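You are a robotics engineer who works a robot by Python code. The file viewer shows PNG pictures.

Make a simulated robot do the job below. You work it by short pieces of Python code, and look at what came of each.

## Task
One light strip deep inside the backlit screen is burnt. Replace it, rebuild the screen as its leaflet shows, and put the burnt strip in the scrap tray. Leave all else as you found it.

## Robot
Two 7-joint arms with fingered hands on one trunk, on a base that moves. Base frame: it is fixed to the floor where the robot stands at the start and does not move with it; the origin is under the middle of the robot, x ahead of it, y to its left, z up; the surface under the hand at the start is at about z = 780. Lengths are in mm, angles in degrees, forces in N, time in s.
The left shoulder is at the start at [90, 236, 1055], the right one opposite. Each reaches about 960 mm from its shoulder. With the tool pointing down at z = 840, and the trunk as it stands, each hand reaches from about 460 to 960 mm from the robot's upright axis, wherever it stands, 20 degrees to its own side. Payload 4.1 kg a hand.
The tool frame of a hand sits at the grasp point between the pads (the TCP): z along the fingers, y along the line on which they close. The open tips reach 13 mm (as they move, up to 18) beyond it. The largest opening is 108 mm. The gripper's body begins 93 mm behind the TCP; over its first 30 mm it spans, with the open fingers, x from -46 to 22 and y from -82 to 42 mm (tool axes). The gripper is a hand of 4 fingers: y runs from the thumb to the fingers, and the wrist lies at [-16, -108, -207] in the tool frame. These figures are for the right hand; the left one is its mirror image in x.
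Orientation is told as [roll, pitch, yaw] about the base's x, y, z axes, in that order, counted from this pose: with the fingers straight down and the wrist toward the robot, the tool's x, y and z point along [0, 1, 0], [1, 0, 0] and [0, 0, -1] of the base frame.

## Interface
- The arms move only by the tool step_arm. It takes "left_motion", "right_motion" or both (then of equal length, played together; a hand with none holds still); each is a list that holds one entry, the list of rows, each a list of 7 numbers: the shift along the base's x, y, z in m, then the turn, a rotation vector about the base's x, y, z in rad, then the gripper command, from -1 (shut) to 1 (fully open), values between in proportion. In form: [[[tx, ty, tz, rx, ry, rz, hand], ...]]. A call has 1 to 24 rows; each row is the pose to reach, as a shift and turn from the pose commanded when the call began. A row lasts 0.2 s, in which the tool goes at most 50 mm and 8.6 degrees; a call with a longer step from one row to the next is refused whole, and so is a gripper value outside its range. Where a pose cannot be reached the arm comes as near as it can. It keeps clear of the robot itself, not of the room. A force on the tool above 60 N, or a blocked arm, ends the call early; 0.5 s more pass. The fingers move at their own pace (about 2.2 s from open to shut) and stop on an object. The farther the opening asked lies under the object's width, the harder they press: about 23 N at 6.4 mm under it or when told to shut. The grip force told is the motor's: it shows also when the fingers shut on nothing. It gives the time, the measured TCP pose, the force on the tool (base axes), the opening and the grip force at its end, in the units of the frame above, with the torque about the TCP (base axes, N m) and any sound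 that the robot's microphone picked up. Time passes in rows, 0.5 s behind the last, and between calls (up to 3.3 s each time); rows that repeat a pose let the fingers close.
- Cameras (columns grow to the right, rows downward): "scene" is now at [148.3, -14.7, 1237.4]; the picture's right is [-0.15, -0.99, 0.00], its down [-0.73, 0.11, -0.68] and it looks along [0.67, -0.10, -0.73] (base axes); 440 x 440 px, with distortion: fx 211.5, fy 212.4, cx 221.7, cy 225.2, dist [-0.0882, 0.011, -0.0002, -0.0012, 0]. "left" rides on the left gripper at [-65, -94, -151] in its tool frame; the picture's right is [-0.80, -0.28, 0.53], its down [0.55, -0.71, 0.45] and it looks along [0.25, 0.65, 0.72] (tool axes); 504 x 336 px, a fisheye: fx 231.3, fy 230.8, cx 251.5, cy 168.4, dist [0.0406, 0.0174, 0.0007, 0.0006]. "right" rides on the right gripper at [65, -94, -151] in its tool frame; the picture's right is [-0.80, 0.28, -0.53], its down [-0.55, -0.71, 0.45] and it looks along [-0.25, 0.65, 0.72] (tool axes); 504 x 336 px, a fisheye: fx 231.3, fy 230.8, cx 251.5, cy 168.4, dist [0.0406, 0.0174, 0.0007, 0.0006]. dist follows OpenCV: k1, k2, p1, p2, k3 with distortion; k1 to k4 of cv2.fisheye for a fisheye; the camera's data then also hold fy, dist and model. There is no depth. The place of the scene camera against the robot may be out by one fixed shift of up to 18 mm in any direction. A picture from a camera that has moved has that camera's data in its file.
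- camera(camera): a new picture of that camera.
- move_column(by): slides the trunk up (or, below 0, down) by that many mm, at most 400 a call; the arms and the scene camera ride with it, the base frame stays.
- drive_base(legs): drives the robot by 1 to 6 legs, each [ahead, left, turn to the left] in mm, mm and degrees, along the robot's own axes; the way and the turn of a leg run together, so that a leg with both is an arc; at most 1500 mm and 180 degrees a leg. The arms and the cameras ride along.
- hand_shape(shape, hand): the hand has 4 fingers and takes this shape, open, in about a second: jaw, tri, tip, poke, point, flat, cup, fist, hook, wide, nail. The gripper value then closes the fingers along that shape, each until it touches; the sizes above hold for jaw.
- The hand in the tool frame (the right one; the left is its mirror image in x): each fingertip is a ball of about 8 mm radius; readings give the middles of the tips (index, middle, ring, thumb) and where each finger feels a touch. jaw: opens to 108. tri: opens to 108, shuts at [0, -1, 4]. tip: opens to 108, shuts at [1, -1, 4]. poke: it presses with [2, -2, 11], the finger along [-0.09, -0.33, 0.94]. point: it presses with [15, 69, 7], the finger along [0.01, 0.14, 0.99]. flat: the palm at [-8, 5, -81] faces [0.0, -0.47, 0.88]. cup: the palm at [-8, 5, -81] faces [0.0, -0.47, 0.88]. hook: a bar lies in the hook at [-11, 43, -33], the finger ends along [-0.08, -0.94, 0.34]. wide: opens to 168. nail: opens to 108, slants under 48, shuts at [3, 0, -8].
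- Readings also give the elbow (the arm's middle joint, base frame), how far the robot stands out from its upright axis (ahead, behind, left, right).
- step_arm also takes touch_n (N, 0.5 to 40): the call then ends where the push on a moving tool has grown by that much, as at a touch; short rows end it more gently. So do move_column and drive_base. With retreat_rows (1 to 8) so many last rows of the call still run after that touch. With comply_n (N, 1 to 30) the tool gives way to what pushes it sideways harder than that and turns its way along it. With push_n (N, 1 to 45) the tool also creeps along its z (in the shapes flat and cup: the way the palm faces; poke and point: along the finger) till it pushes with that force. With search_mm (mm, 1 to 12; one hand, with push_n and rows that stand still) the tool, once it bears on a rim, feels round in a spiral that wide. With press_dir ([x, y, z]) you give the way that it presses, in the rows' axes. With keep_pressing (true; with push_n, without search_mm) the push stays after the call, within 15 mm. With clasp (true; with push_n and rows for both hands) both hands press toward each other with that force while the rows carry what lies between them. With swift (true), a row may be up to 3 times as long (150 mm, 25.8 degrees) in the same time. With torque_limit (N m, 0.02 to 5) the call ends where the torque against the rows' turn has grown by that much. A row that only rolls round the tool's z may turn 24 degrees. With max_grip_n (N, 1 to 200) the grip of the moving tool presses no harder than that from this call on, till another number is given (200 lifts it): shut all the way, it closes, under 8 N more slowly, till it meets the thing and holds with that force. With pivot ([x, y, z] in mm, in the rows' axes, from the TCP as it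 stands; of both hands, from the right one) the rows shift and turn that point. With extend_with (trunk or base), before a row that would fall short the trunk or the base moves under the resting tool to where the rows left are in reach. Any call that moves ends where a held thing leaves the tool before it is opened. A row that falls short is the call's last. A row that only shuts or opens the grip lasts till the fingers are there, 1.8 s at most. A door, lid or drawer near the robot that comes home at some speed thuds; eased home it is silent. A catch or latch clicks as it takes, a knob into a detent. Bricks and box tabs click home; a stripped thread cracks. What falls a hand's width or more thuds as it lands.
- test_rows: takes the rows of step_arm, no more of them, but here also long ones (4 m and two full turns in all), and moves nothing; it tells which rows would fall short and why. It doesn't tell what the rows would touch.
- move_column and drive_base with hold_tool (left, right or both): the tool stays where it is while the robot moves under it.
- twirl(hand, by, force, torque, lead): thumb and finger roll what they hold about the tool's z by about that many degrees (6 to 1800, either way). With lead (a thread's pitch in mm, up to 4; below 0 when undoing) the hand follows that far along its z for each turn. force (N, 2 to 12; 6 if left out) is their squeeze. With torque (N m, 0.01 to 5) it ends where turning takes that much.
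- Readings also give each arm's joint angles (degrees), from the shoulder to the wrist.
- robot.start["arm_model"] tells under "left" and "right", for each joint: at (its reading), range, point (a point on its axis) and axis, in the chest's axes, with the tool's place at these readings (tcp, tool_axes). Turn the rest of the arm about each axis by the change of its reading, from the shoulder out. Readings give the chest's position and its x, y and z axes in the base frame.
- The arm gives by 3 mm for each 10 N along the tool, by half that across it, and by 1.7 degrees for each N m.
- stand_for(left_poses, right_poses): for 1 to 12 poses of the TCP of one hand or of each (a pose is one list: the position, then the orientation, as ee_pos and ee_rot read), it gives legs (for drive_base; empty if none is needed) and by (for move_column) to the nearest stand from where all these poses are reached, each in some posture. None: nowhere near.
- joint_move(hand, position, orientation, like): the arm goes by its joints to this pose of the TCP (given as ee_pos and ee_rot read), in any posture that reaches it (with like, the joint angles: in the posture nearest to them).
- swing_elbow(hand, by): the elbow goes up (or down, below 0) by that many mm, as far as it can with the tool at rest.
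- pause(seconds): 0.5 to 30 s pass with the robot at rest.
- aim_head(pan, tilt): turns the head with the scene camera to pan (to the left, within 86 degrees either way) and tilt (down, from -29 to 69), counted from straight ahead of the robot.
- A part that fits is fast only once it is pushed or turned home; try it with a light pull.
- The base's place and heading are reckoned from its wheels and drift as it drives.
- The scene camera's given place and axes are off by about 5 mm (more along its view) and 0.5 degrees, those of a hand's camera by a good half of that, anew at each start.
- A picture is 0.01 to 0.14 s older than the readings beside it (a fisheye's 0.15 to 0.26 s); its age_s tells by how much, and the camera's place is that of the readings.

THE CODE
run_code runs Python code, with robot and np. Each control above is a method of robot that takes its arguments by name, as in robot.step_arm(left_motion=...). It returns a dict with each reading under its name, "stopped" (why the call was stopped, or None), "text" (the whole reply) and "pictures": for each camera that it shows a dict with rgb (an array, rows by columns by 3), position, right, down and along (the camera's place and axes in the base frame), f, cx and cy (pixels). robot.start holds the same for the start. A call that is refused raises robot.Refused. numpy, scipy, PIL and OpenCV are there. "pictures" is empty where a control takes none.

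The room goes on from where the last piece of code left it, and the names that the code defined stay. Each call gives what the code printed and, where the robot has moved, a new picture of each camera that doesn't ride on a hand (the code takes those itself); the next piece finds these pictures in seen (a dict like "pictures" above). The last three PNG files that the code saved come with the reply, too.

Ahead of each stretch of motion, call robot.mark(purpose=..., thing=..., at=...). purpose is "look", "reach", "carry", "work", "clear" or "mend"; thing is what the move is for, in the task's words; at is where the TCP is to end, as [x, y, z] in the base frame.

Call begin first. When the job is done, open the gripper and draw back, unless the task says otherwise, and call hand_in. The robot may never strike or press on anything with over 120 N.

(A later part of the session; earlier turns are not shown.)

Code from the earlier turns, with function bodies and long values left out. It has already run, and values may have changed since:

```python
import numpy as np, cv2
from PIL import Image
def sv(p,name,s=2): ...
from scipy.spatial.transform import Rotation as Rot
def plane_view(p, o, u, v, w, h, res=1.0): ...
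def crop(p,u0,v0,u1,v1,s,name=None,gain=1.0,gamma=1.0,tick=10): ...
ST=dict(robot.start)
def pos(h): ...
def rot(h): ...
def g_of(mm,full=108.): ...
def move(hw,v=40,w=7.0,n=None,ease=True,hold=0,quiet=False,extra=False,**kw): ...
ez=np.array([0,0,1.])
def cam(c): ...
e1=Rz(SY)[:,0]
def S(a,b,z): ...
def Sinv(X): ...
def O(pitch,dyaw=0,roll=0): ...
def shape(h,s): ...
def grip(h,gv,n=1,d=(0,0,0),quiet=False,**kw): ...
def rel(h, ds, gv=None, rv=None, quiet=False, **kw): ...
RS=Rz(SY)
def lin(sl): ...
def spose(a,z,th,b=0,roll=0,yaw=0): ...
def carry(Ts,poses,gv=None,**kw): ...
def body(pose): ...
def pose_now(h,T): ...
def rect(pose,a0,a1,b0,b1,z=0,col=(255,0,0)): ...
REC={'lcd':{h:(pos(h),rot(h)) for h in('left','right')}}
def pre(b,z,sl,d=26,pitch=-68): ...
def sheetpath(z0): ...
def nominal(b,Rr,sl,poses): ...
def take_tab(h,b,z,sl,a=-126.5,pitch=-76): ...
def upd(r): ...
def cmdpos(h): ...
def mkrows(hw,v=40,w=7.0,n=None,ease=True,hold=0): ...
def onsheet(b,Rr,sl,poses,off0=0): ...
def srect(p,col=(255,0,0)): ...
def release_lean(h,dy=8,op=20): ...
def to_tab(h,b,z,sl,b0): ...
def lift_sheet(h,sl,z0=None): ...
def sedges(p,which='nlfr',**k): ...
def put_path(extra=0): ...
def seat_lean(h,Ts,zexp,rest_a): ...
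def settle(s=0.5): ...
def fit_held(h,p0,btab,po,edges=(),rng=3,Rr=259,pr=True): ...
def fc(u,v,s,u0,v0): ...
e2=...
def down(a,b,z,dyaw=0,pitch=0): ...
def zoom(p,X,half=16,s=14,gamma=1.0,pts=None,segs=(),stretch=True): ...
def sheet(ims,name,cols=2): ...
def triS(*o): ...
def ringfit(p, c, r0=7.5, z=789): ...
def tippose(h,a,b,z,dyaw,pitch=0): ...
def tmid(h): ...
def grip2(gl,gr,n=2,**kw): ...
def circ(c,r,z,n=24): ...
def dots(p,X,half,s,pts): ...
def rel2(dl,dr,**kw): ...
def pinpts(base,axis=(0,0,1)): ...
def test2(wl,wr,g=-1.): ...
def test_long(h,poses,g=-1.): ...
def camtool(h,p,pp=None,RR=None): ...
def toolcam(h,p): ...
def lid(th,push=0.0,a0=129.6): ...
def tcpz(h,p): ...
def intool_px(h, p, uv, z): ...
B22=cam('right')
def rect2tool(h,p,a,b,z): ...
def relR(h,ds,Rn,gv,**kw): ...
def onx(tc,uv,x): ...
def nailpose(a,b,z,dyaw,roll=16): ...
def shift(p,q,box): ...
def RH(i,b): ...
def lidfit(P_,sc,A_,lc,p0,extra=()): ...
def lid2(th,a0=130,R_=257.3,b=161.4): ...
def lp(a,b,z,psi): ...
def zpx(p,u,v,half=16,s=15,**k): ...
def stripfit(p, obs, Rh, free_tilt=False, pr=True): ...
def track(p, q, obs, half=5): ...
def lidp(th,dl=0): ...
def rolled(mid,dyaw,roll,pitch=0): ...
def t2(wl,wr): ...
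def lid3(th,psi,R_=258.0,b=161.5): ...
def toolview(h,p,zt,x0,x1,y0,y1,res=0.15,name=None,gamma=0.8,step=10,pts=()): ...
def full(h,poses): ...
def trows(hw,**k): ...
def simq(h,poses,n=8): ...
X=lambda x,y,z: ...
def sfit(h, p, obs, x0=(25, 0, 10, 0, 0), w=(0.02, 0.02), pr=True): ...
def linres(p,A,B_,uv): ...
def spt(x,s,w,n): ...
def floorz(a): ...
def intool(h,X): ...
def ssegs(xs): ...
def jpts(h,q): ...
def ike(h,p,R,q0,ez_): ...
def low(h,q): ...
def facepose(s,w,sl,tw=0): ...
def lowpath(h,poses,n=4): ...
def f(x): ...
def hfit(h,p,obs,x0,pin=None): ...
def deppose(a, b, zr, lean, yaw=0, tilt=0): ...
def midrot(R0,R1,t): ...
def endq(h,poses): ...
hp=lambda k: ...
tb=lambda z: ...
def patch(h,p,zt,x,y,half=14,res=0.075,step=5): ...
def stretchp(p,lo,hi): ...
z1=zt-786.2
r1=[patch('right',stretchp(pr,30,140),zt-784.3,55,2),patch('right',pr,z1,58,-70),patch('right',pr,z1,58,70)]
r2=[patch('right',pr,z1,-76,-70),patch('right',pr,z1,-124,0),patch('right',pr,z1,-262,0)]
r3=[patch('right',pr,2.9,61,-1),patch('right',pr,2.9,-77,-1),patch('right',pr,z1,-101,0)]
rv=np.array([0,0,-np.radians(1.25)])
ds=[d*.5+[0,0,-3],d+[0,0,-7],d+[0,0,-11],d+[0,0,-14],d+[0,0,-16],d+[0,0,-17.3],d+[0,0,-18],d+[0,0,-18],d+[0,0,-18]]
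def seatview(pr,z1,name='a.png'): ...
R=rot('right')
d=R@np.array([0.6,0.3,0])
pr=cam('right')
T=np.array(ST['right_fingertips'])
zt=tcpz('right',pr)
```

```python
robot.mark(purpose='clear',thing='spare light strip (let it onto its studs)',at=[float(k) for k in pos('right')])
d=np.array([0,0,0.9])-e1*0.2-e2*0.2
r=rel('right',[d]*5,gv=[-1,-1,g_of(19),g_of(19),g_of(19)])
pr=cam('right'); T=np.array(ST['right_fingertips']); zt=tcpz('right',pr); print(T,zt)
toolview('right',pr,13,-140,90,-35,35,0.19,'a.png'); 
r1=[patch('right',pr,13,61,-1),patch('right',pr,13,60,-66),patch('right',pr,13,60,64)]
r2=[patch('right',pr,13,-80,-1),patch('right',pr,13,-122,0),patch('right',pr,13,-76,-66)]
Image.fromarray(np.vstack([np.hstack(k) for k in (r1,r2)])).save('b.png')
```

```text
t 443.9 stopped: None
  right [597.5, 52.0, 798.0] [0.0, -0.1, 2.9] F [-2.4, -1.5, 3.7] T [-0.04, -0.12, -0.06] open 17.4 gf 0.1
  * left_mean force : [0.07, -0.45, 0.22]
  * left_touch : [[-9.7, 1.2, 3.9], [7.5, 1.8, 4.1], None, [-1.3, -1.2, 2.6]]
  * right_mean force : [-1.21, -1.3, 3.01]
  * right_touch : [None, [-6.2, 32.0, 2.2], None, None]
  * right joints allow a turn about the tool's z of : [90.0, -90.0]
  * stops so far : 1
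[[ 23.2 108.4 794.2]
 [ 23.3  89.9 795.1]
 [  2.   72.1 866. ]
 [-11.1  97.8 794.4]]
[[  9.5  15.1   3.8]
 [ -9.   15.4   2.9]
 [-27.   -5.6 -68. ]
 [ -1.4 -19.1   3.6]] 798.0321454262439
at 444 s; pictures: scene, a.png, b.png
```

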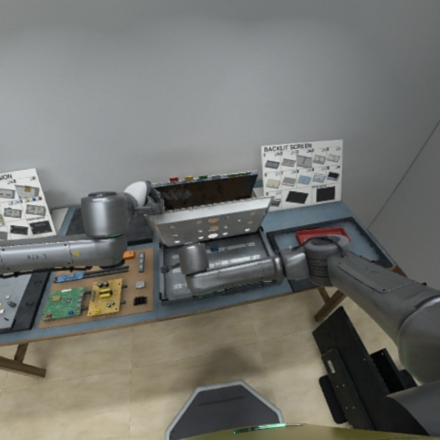

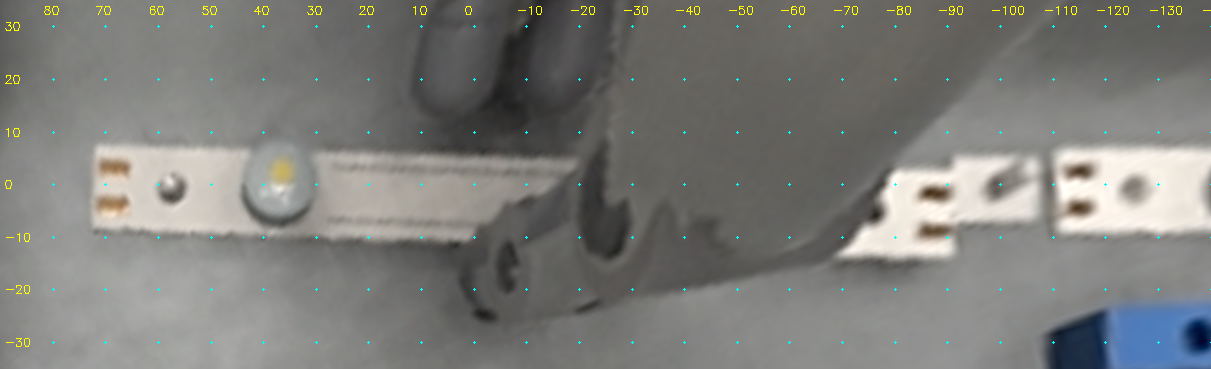

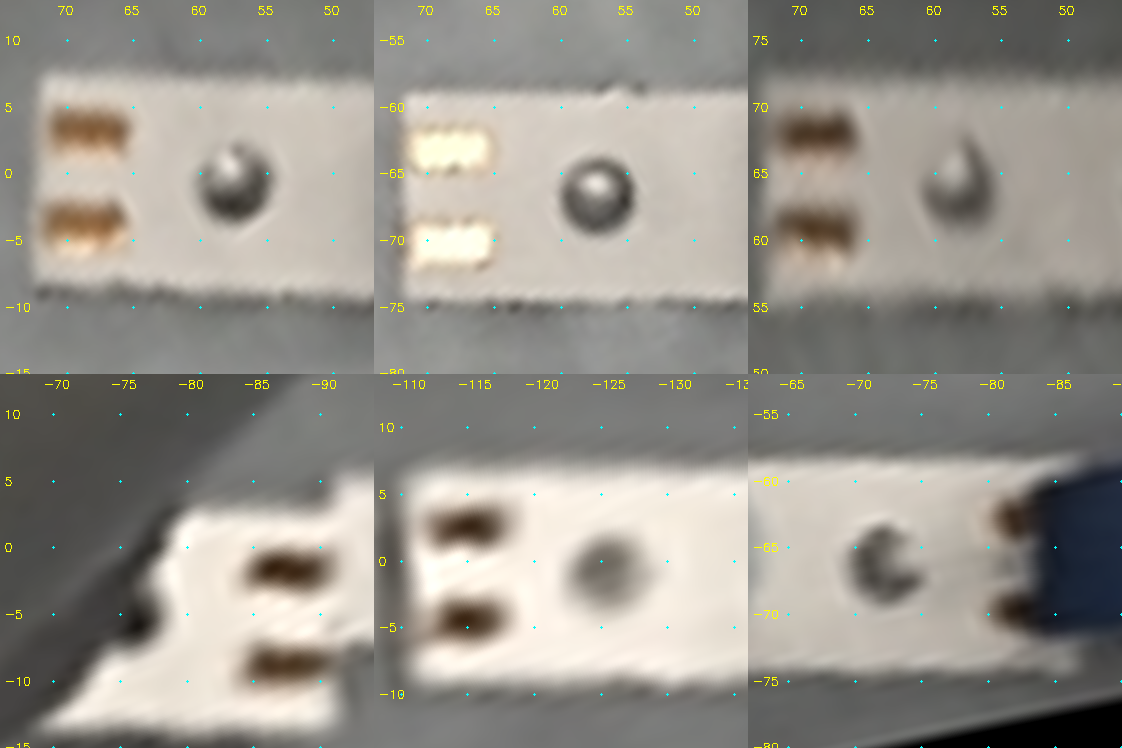

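```python
robot.mark(purpose='work',thing='spare light strip (centre it onto the second stud)',at=[float(k) for k in pos('right')])
r=rel('right',[e1*0.3]*5,gv=[g_of(k) for k in (13,9,5,5,5)],max_grip_n=4)
pr=cam('right'); T=np.array(ST['right_fingertips']); zt=tcpz('right',pr); print(T,zt)
def seatview2():
    toolview('right',pr,13,-140,90,-35,35,0.19,'a.png'); 
    r1=[patch('right',pr,13,61,-1),patch('right',pr,13,-80,-1),patch('right',pr,13,-122,0)]
    Image.fromarray(np.hstack(r1)).save('b.png')
seatview2()
```

```text
t 450.8 stopped: None
  right [598.4, 51.9, 797.8] [-0.1, 0.0, 3.0] F [0.4, -0.8, 1.2] T [-0.03, -0.04, -0.02] open 10.1 gf 4.4
  * left_mean force : [-0.07, -0.45, 0.43]
  * left_touch : [[-10.4, -0.2, 3.3], [8.3, 0.6, 2.8], None, [-0.7, -1.1, 2.3]]
  * right_mean force : [-0.03, -0.46, 1.15]
  * right_touch : [None, [-5.7, 29.8, 0.4], None, None]
  * right joints allow a turn about the tool's z of : [90.0, -90.0]
  * stops so far : 1
[[ 17.9 108.1 794.9]
 [ 19.5  88.8 795.3]
 [  1.9  72.  865.3]
 [  0.2  99.6 797.3]]
[[  9.3   8.9   2.9]
 [-10.   10.7   2.5]
 [-27.1  -6.8 -67.5]
 [  0.6  -8.7   0.5]] 798.2568381649385
at 451 s; pictures: scene, a.png, b.png
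```

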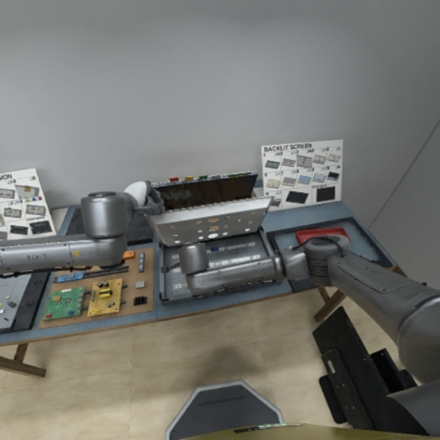

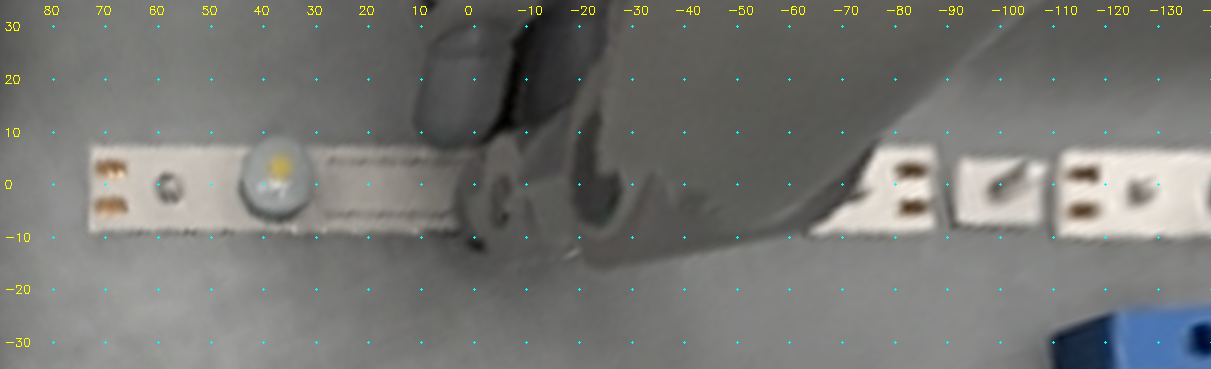

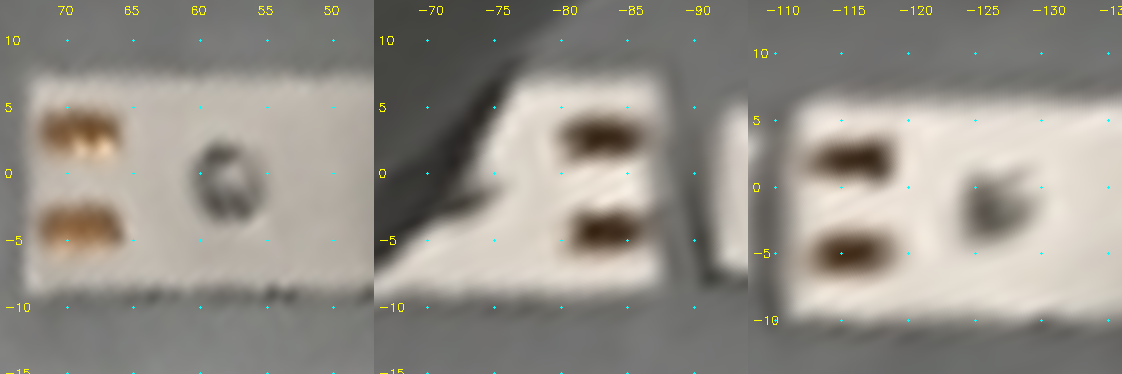

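```python
print({k:(Sinv(REC[k][0]).round(1) if isinstance(REC[k],(tuple,list)) else REC[k]) for k in ('bridge','parkB')})
pR,RR=pos('right'),rot('right')
wr=[(pR+ez*9-e1*1.5,RR,g_of(8)),(*rolled((-2,70,822),0,0),g_of(18)),(*rolled((-23,-15,822),0,0),g_of(21)),(*rolled((-24,-27,812),0,0),g_of(21))]
robot.mark(purpose='reach',thing='middle bridge',at=[float(k) for k in S(-24,-27.5,797)])
r=move({'right':wr},v=[8,28,35,14],w=7,hold=2)
pr=cam('right'); T=np.array(ST['right_fingertips']); zt=tcpz('right',pr); print(T,zt,Sinv(pos('right')))
a=toolview('right',pr,zt-794.3,-45,45,-35,55,0.16,pts=[(t[0],t[1],8) for t in T[[0,1,3]]]); b=toolview('right',pr,zt-784.3,-45,45,-35,55,0.16)
Image.fromarray(np.hstack([a,b])).save('a.png'); sv(pr,'r.png',2); crop(B22,200,170,300,250,9,'b.png');
```

```text
{'bridge': array([  6.5,  -2.1, 797. ]), 'parkB': array([-23.8, -27.6, 795.6])}
t 453.3 stopped: None
  right [574.3, -75.8, 815.5] [-0.1, 0.0, 3.6] F [-0.5, 0.8, 0.3] T [0.03, 0.01, 0.0] open 20.3 gf 0.1
  * left_mean force : [0.01, -0.49, 0.22]
  * left_touch : [[-9.5, 0.1, 3.5], [7.5, 0.8, 3.1], None, [-1.1, -1.1, 1.9]]
  * right_mean force : [-0.01, -0.23, 0.04]
  * right joints allow a turn about the tool's z of : [90.0, -360.0]
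  * stops so far : 1
[[  9.4  17.7   4. ]
 [ -8.8  18.2   4.2]
 [-27.4  -8.  -59.7]
 [ -1.3 -19.3   3.4]] 815.9068381649386 [-22.78 -27.13 815.5 ]
at 453 s; pictures: scene, a.png, r.png, b.png
```

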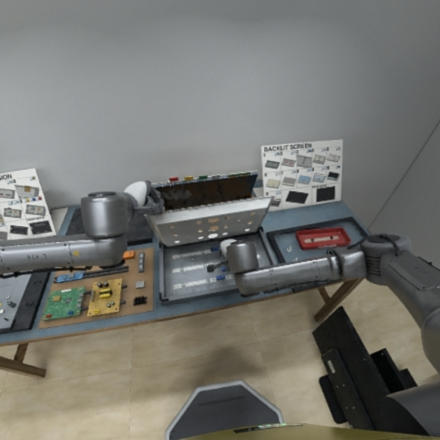

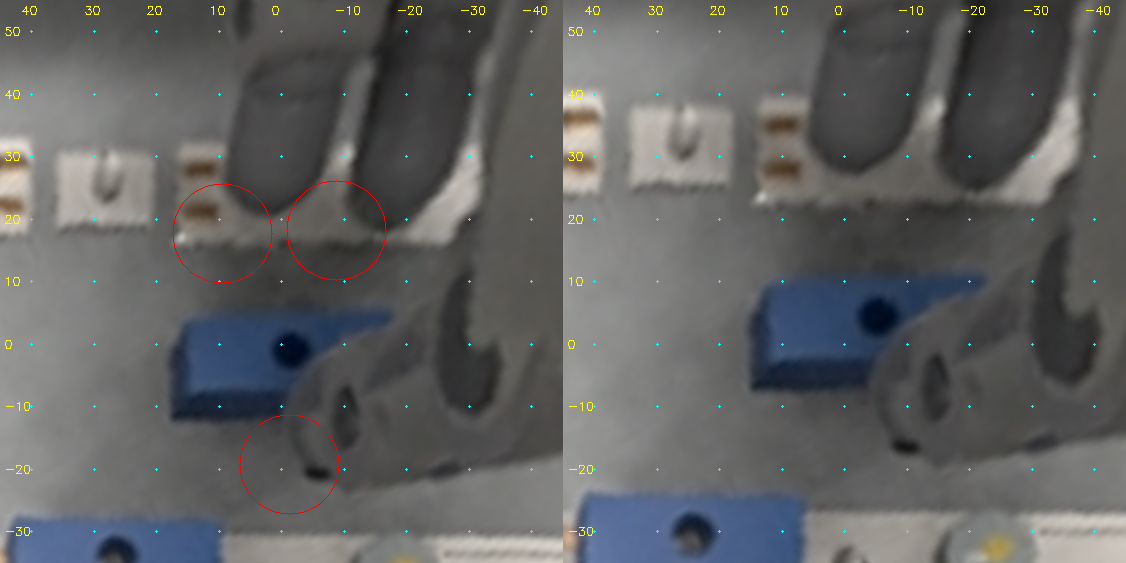

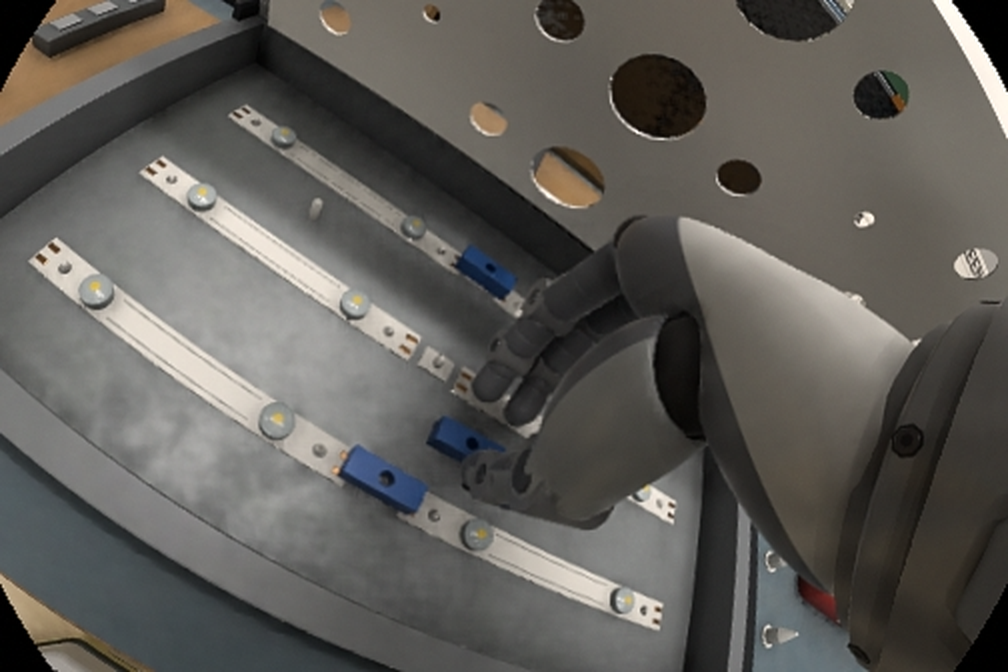

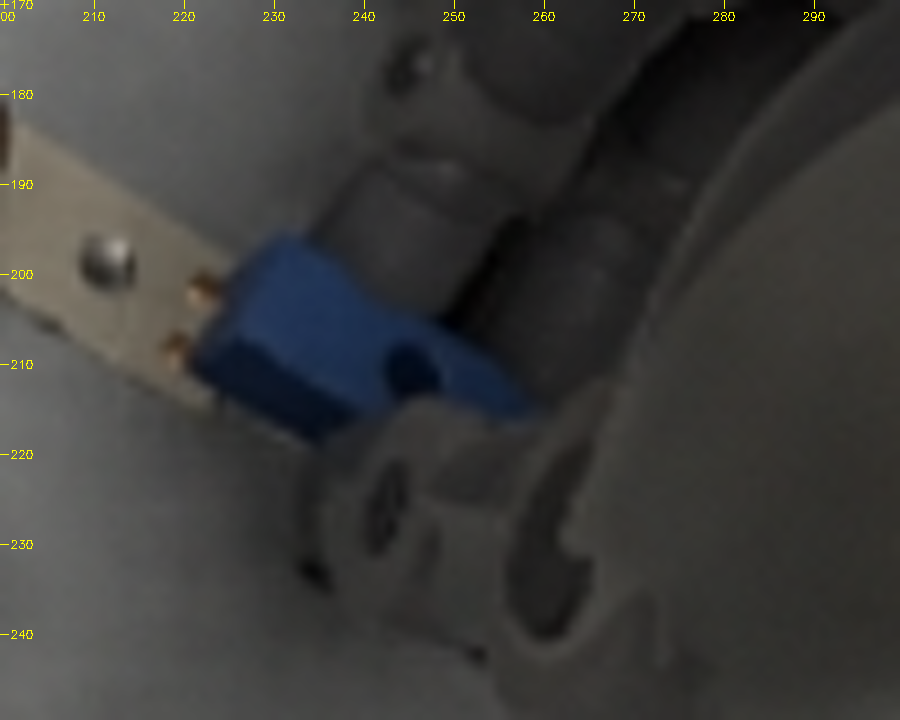

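```python
R=rot('right'); d=R@np.array([-1.3,-0.3,0]); d[2]=0
ds=[d*.6+[0,0,-4],d+[0,0,-9],d+[0,0,-14],d+[0,0,-17],d+[0,0,-19],d+[0,0,-20],d+[0,0,-20.3],d+[0,0,-20.3]]
r=rel('right',ds,gv=[g_of(17)]*8,touch_n=4.5)
pr=cam('right'); T=np.array(ST['right_fingertips']); zt=tcpz('right',pr); print(T,zt)
crop(pr,200,170,300,250,9,'b.png'); toolview('right',pr,zt-794.3,-35,35,-25,25,0.1,'a.png',pts=[(t[0],t[1],8) for t in T[[0,1,3]]]);
```

```text
t 455.9 stopped: stopped in row 8 (right hand): the force on the tool changed by as much as was asked; the commanded pose now lies on the row's line, as far along as the tool got
  right [573.6, -76.5, 798.1] [-0.1, 0.0, 3.6] F [0.0, 0.1, 0.5] T [-0.03, -0.03, 0.01] open 16.7 gf 0.0
  * left_touch : [[-10.5, 0.6, 3.8], [8.0, 0.3, 3.5], None, [-0.4, -1.3, 3.1]]
  * right joints allow a turn about the tool's z of : [70.0, -360.0]
  * stops so far : 1
  * stopped in row 8 (right hand) : the force on the tool changed by as much as was asked; the commanded pose now lies on the row's line, as far along as the tool got
[[ -7.2 -18.5 793.6]
 [ -8.  -36.6 794. ]
 [-31.4 -55.1 857.8]
 [-39.8 -27.9 795.2]]
[[  9.2  16.3   4.5]
 [ -8.9  15.5   4.1]
 [-27.4  -8.  -59.7]
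 [ -0.1 -16.3   2.9]] 797.4068381649386
at 456 s; pictures: scene, b.png, a.png
```

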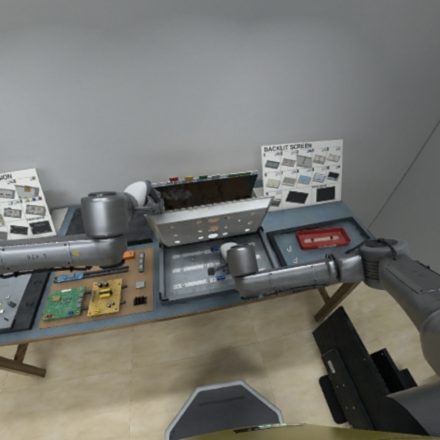

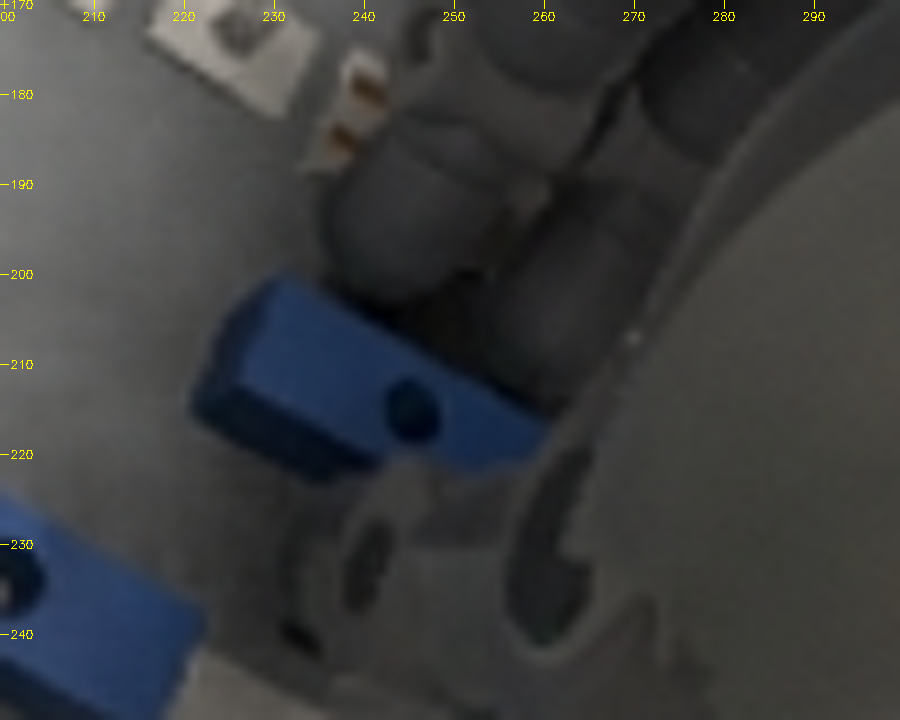

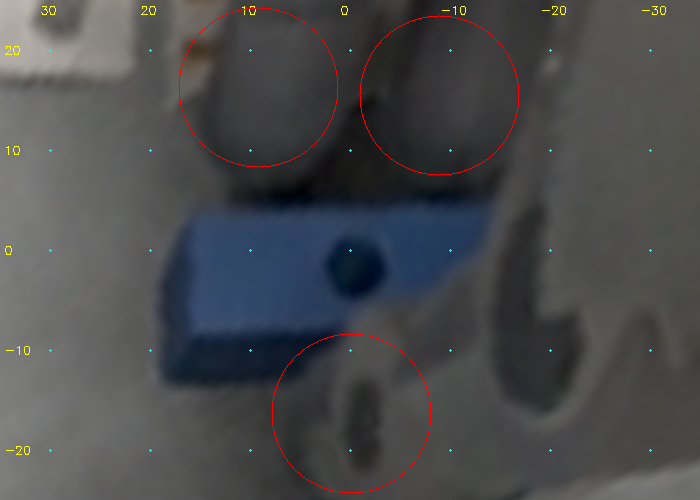

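```python
BRG=Sinv(pos('right')+rot('right')@np.array([-0.5,-1.4,3.5])); print(BRG)
def tiproll(a,b,z,dyaw=0,roll=16,pitch=0):
    R=O(pitch,dyaw)@Rot.from_euler('y',roll,degrees=True).as_matrix(); return S(a,b,z)-R@np.array([0.3,-0.8,3.5]),R
robot.mark(purpose='reach',thing='middle bridge',at=[float(k) for k in tiproll(BRG[0],BRG[1],793)[0]])
r=move({'right':[(pos('right')+ez*6,rot('right')),tiproll(BRG[0],BRG[1],810)]},v=8,w=6,quiet=True)
r=shape('right','tip'); r=grip('right',g_of(20),n=3)
pr=cam('right'); T=np.array(ST['right_fingertips']); zt=tcpz('right',pr); print(T,zt)
def hview(h,p,z,half=(40,30),res=0.1,name=None,pts=(),c=(0,0),step=10,gamma=0.8):
    # horizontal plane at world height z, in S axes relative to the TCP (uses the fixed mount)
    tc=toolcam(h,p); tc['rgb']=p['rgb']; R=rot(h); dz=z-tcpz(h,p)
    o=R.T@(e1*(c[0]+half[1])+e2*(c[1]+half[0])+ez*dz)
    im=plane_view(tc,o,-R.T@e2,-R.T@e1,2*half[0],2*half[1],res); im=(255*np.clip((im/255.)**gamma,0,1)).astype(np.uint8).copy()
    a1,b1=c[0]+half[1],c[1]+half[0]
    for a in range(int(np.ceil((a1-2*half[1])/step)*step),int(a1),step):
        r_=int(round((a1-a)/res)); cv2.putText(im,str(a),(4,r_+4),0,0.4,(255,255,0),1)
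        for b in range(int(np.ceil((b1-2*half[0])/step)*step),int(b1),step): cv2.circle(im,(int(round((b1-b)/res)),r_),1,(0,255,255),-1)
    for b in range(int(np.ceil((b1-2*half[0])/step)*step),int(b1),step): cv2.putText(im,str(b),(int(round((b1-b)/res))-10,14),0,0.4,(255,255,0),1)
    for t in pts:
        q=RS.T@R@np.array(t); cv2.circle(im,(int(round((b1-q[1])/res)),int(round((a1-q[0])/res))),int(8/res),(255,0,0),1)
    if name: Image.fromarray(im).save(name)
    return im
hview('right',pr,794.1,(45,45),0.1,'a.png',pts=T[[0,3]],c=(12,8)); print([(RS.T@rot('right')@t).round(1) for t in T])
```

```text
[-24.92 -28.3  794.6 ]
t 462.0 stopped: None
  right [573.4, -78.3, 811.6] [16.2, -0.1, 3.0] F [0.6, -1.1, 0.1] T [0.01, -0.01, 0.03] open 21.1 gf 0.1
  * left_mean force : [0.04, -0.56, 0.37]
  * left_touch : [[-9.7, -0.7, 2.8], [8.6, -0.1, 2.7], None, [-0.3, -0.7, 3.4]]
  * right_mean force : [0.02, 0.03, 0.03]
  * right joints allow a turn about the tool's z of : [110.0, -350.0]
  * stops so far : 1
[[ -6.5 -27.3 807.6]
 [-28.4 -52.2 857.9]
 [-32.2 -72.5 861.3]
 [-41.6 -29.3 807.6]]
[[  1.2  17.3   4.5]
 [ -8.8  -4.3 -50.8]
 [-27.4  -8.  -59.7]
 [ -1.  -17.8   3.8]] 812.1127704555583
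[array([17.3,  2.3, -4. ]), array([ -4.5, -22.6,  46.3]), array([ -8.4, -42.9,  49.7]), array([-17.8,   0.2,  -4. ])]
at 462 s; pictures: scene, a.png
```

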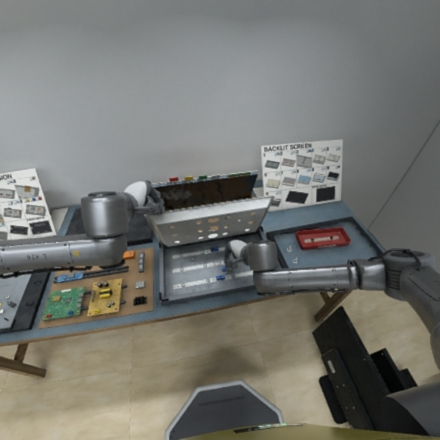

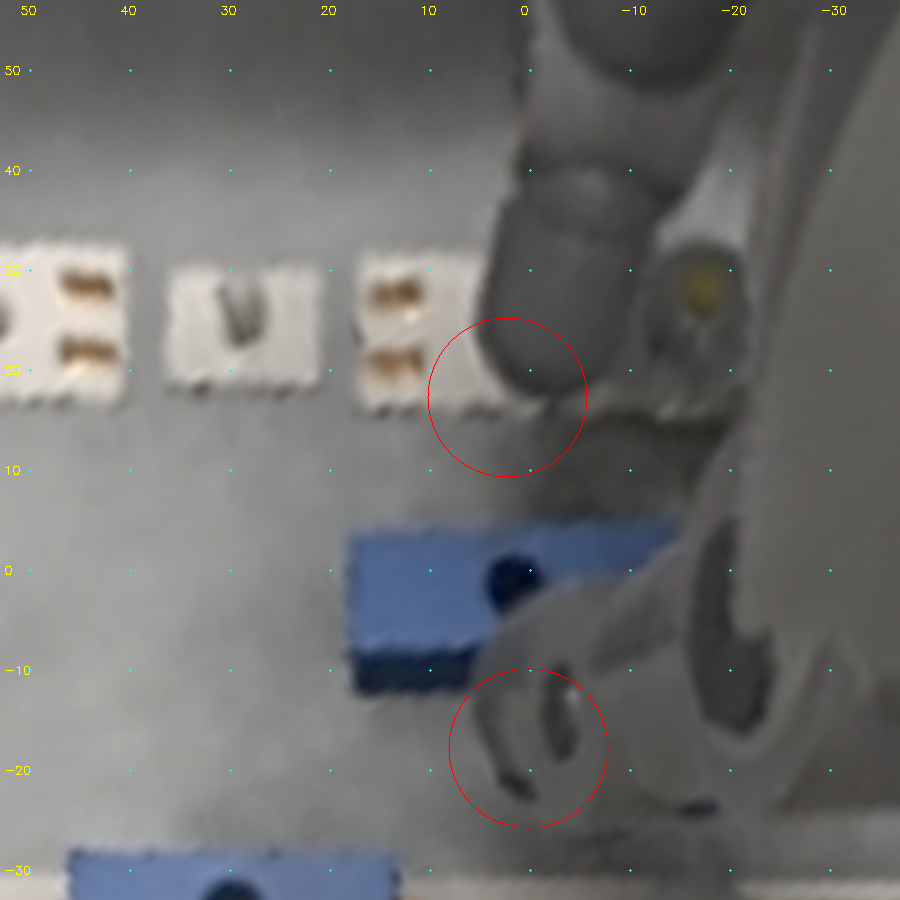

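```python
B70=pr; seatrel=hview('right',pr,786.3,(32,16),0.06,'b.png',c=(30,29),step=5,gamma=1.0); P70=pos('right').copy(); Z70=zt
d=-e1*0.7+e2*0.2
ds=[d*.6+[0,0,-4],d+[0,0,-8],d+[0,0,-11.5],d+[0,0,-14],d+[0,0,-15.5],d+[0,0,-16.5],d+[0,0,-17],d+[0,0,-17]]
r=rel('right',ds,gv=[g_of(17)]*8,touch_n=4.5)
pr=cam('right'); T=np.array(ST['right_fingertips']); zt=tcpz('right',pr); print(T,zt,[(RS.T@rot('right')@t).round(1) for t in T])
hview('right',pr,794.1,(35,25),0.08,'a.png',pts=T[[0,3]],step=5);
```

```text
t 464.0 stopped: stopped in row 8 (right hand): the force on the tool changed by as much as was asked; the commanded pose now lies on the row's line, as far along as the tool got
  right [571.7, -75.8, 797.8] [16.2, -0.1, 3.0] F [-0.1, -0.7, 0.0] T [0.03, -0.04, 0.01] open 16.9 gf 0.1
  * left_touch : [[-10.1, 0.0, 2.4], [9.8, 0.2, 2.4], None, [-1.2, -0.9, 3.0]]
  * right joints allow a turn about the tool's z of : [110.0, -350.0]
  * stops so far : 1
  * stopped in row 8 (right hand) : the force on the tool changed by as much as was asked; the commanded pose now lies on the row's line, as far along as the tool got
[[ -8.7 -25.2 793.7]
 [-29.9 -49.6 844.1]
 [-32.6 -69.5 847.8]
 [-41.9 -27.  795.3]]
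[[  0.7  16.7   4.5]
 [ -8.8  -4.3 -50.8]
 [-26.9  -6.8 -59.9]
 [ -0.8 -16.5   2.3]] 798.1627704555583 [array([16.7,  1.8, -4.1]), array([ -4.5, -22.6,  46.3]), array([ -7.2, -42.5,  50. ]), array([-16.5,  -0. ,  -2.5])]
at 464 s; pictures: scene, b.png, a.png
```

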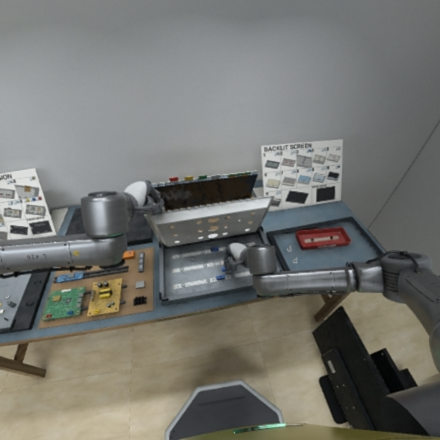

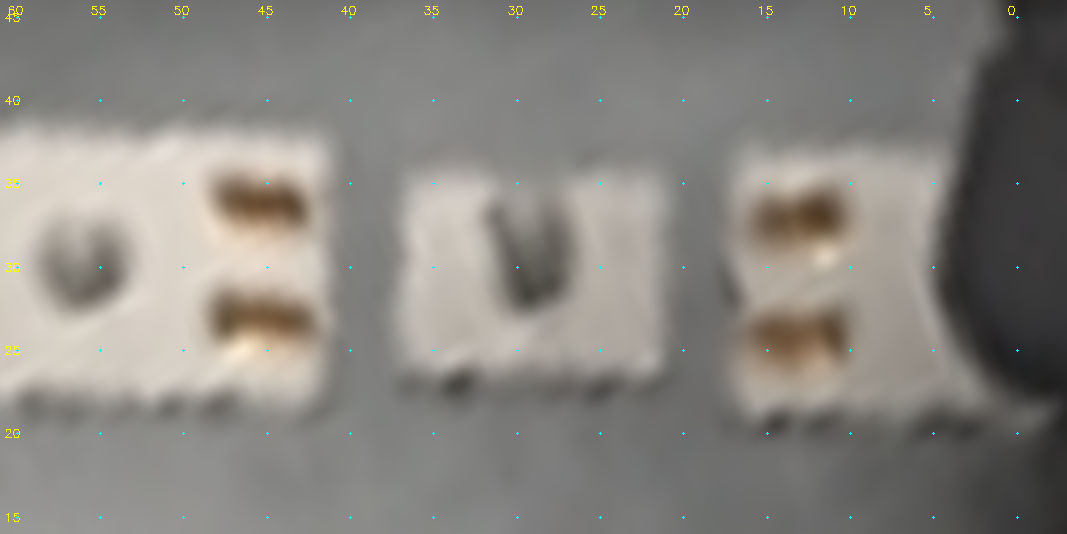

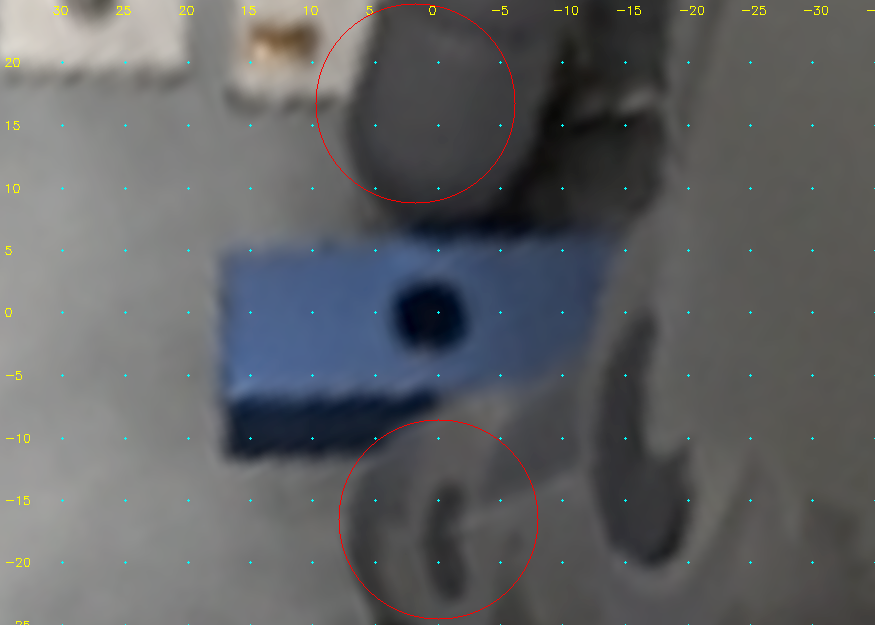

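```python
r=rel('right',[[0,0,-1.2],[0,0,-2.2],[0,0,-2.2],[0,0,-2.2],[0,0,-2.2]])
pr=cam('right'); T=np.array(ST['right_fingertips']); zt=tcpz('right',pr); print(T,zt,[(RS.T@rot('right')@t).round(1) for t in T]); print([None if t is None else (RS.T@rot('right')@np.array(t)).round(1) for t in ST.get('right_touch',[])])
```

```text
t 465.5 stopped: None
  right [571.3, -75.8, 797.5] [16.3, -0.1, 3.1] F [-0.5, 0.1, 4.6] T [-0.03, 0.1, -0.02] open 16.8 gf 0.1
  * left_mean force : [0.13, -0.43, 0.74]
  * left_touch : [[-10.3, 0.1, 2.8], [8.6, -0.1, 3.5], None, [-1.4, -0.7, 2.4]]
  * right_mean force : [-0.77, 0.52, 4.12]
  * right_touch : [None, None, None, [-6.6, -18.4, 11.2]]
  * right joints allow a turn about the tool's z of : [110.0, -350.0]
  * stops so far : 1
[[ -9.1 -25.1 793.4]
 [-30.3 -49.6 843.8]
 [-32.9 -69.5 847.4]
 [-42.3 -27.  795. ]]
[[  0.7  16.7   4.5]
 [ -8.8  -4.3 -50.8]
 [-26.9  -6.8 -59.9]
 [ -0.8 -16.5   2.3]] 797.8951871131712 [array([16.7,  1.8, -4.1]), array([ -4.5, -22.7,  46.3]), array([ -7.1, -42.6,  49.9]), array([-16.5,  -0. ,  -2.5])]
[None, None, None, array([-18.4,  -3.1, -12.6])]
at 465 s; pictures: scene
```

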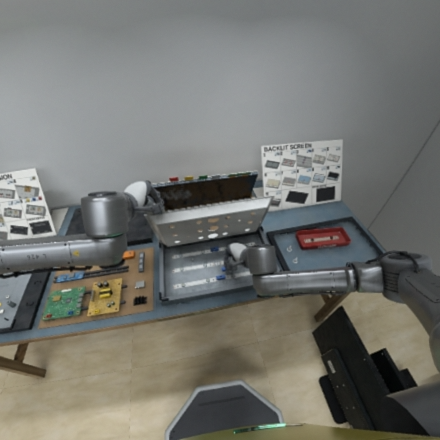

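```python
r=rel('right',[[0,0,0.6]]*3,gv=[-1,-1,-1],max_grip_n=6)
f_=lambda:([(RS.T@rot('right')@np.array(t)).round(1) for t in np.array(ST['right_fingertips'])[[0,3]]],[None if t is None else (RS.T@rot('right')@np.array(t)).round(1) for t in ST.get('right_touch',[])])
print(f_()); pa=cam('right')
if r['stopped'] is None and r['right_opening']>7:
    robot.mark(purpose='carry',thing='middle bridge',at=[float(k) for k in S(8,0,798)])
    r=rel('right',[[0,0,2],[0,0,4],[0,0,4]]); print(f_())
pr=cam('right'); Image.fromarray(np.hstack([crop(pa,210,180,280,240,8,gamma=0.7),crop(pr,210,180,280,240,8,gamma=0.7)])).save('a.png')
```

```text
t 467.2 stopped: None
  right [571.4, -75.9, 798.1] [16.2, 0.0, 3.1] F [-1.2, -1.0, 6.0] T [0.01, 0.13, -0.01] open 2.0 gf 6.5
  * left_mean force : [0.14, -0.6, -0.27]
  * left_touch : [[-10.0, 0.8, 3.4], [8.8, -0.5, 2.7], None, [-0.5, -1.2, 2.3]]
  * right_mean force : [-1.87, -0.7, 5.83]
  * right_touch : [[0.7, 4.3, 5.0], None, None, [-2.5, -11.0, 7.4]]
  * right joints allow a turn about the tool's z of : [110.0, -350.0]
  * stops so far : 1
[[-15.3 -24.4 794.1]
 [-29.5 -52.7 852.8]
 [-32.2 -72.  855.9]
 [-38.7 -25.5 794.1]]
([array([10.4,  2.7, -4. ]), array([-13. ,   1.6,  -4. ])], [array([ 4.3,  2. , -4.6]), None, None, array([-11. ,  -0.3,  -7.8])])
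at 467 s; pictures: scene, a.png
```

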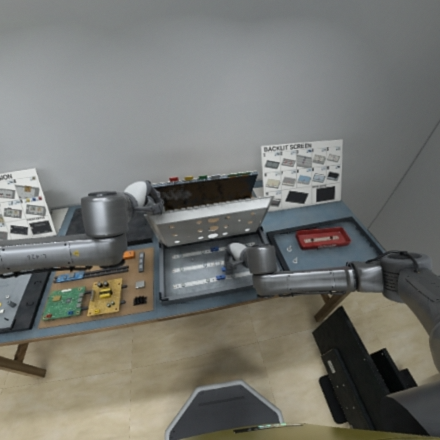

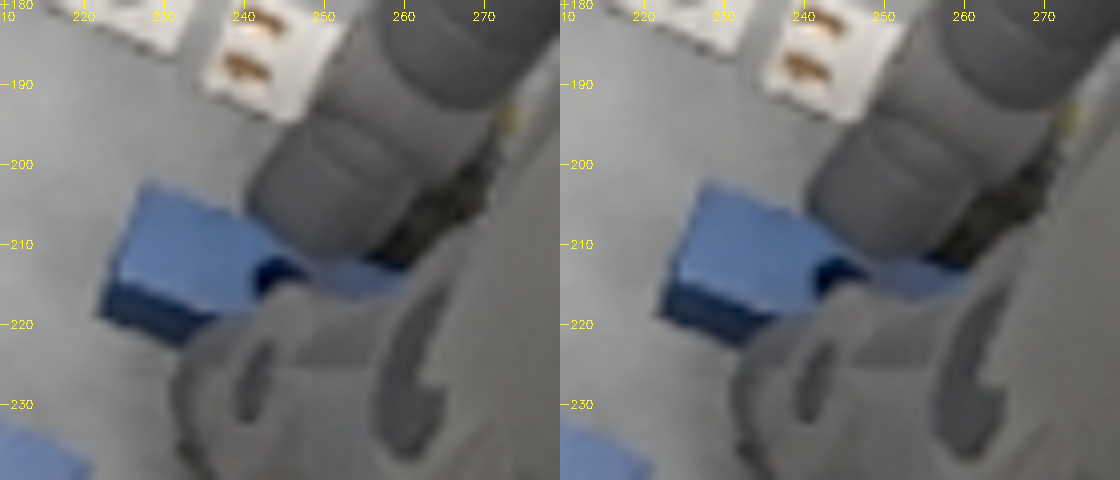

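```python
robot.mark(purpose='carry',thing='middle bridge',at=[float(k) for k in S(8,0,798)])
r=rel('right',[[0,0,2.5],[0,0,5],[0,0,5]]); print(f_())
pr=cam('right'); Image.fromarray(np.hstack([crop(pa,210,180,280,240,8,gamma=0.7),crop(pr,210,180,280,240,8,gamma=0.7)])).save('a.png')
```

```text
t 468.3 stopped: None
  right [572.5, -76.1, 801.2] [16.3, -0.1, 3.1] F [0.3, -0.4, -0.2] T [-0.03, -0.04, 0.0] open 3.7 gf 2.8
  * left_touch : [[-10.1, -0.2, 2.7], [8.9, -0.7, 2.8], None, [-1.9, -1.1, 2.8]]
  * right_touch : [[2.3, 5.1, 4.7], None, None, [0.1, -7.2, 3.8]]
  * right joints allow a turn about the tool's z of : [110.0, -350.0]
  * stops so far : 1
[[-14.2 -24.6 797.2]
 [-28.5 -53.1 855.9]
 [-31.  -71.9 857.9]
 [-38.7 -25.9 797.4]]
([array([10.4,  2.7, -4. ]), array([-14.1,   1.4,  -3.8])], [array([ 5.1,  3.5, -3.9]), None, None, array([-7.2,  1.2, -3.6])])
at 468 s; pictures: scene, a.png
```

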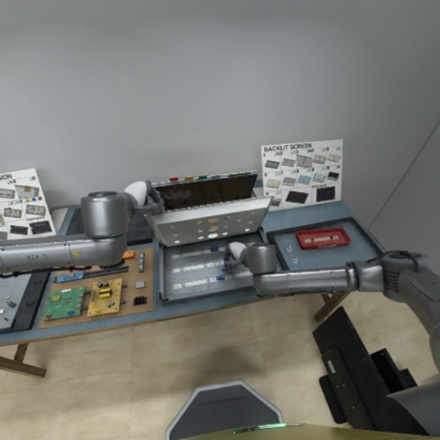

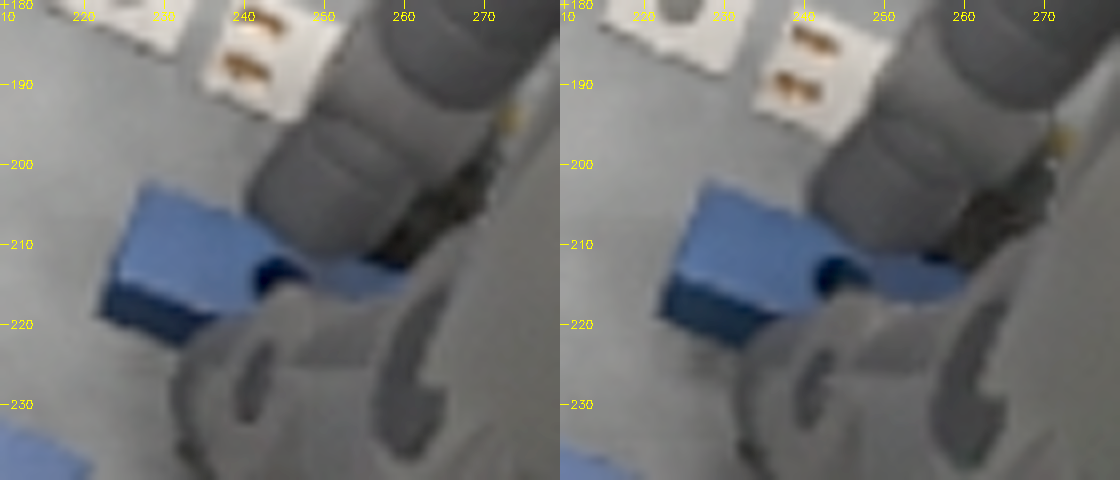

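```python
zt=tcpz('right',pr); print(zt)
a=hview('right',pr,zt-3.6,(32,14),0.06,step=5,gamma=0.7,c=(0,0)); b=hview('right',pr,786.3,(32,14),0.06,c=(30,27),step=5,gamma=1.0)
Image.fromarray(np.vstack([b,a])).save('a.png')
```

```text
801.0951871131713
at 468 s; pictures: a.png
```

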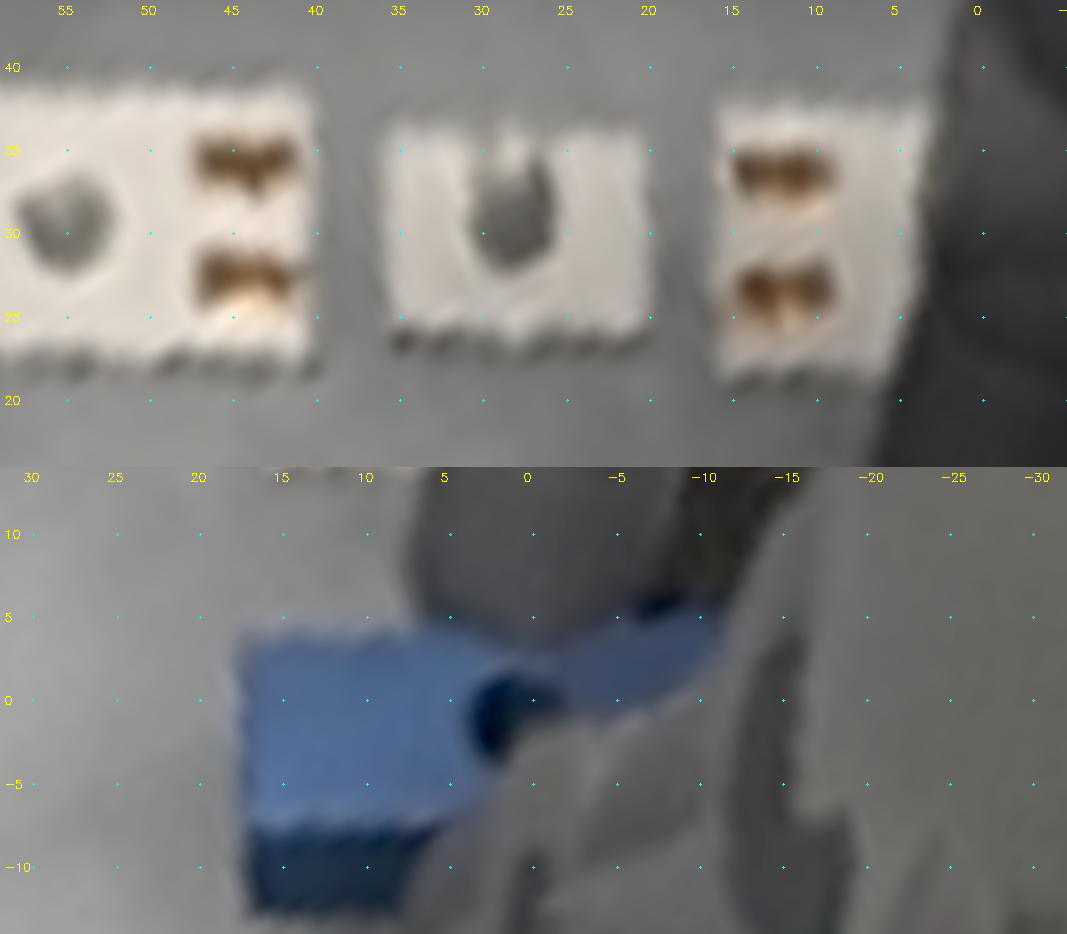

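```python
d=e1*31.2+e2*27.0; rv=np.array([0,0,-np.radians(4.5)])
ds=[ez*5,d*.1+ez*11,d*.4+ez*14,d*.75+ez*14,d*.95+ez*13,d+ez*11.5,d+ez*11.5,d+ez*11.5]
r=rel('right',ds,rv=[rv*k for k in (0,.15,.45,.8,1,1,1,1)],pivot=[float(k) for k in -e1*1+e2*1.1-ez*3.6]); print(f_())
pr=cam('right'); zt=tcpz('right',pr); print(zt)
a=hview('right',pr,zt-3.6,(36,15),0.065,step=5,gamma=0.7,c=(0,5)); b=hview('right',pr,786.3,(36,15),0.065,c=(0,5),step=5,gamma=0.8)
Image.fromarray(np.vstack([b,a])).save('a.png')
```

```text
t 470.4 stopped: None
  right [604.9, -48.1, 813.8] [16.3, -0.3, -1.2] F [-0.5, 0.0, 0.2] T [-0.02, -0.03, 0.01] open 3.7 gf 2.6
  * left_mean force : [-0.17, -0.68, 0.51]
  * left_touch : [[-10.0, -0.1, 3.1], [9.3, 0.1, 3.1], None, [-0.8, -1.1, 3.5]]
  * right_mean force : [-0.05, 0.08, 0.16]
  * right_touch : [[1.4, 4.7, 4.8], None, None, [0.0, -6.8, 3.7]]
  * right joints allow a turn about the tool's z of : [110.0, -360.0]
  * stops so far : 1
[[ 20.    0.6 809.9]
 [  3.4 -26.7 868.4]
 [ -0.6 -45.3 870.5]
 [ -4.5   1.1 809.9]]
([array([10.6,  1.9, -3.9]), array([-13.9,   2.4,  -3.9])], [array([ 4.9,  2.3, -4.2]), None, None, array([-6.7,  1.6, -3.6])])
813.7102410899893
at 470 s; pictures: scene, a.png
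```

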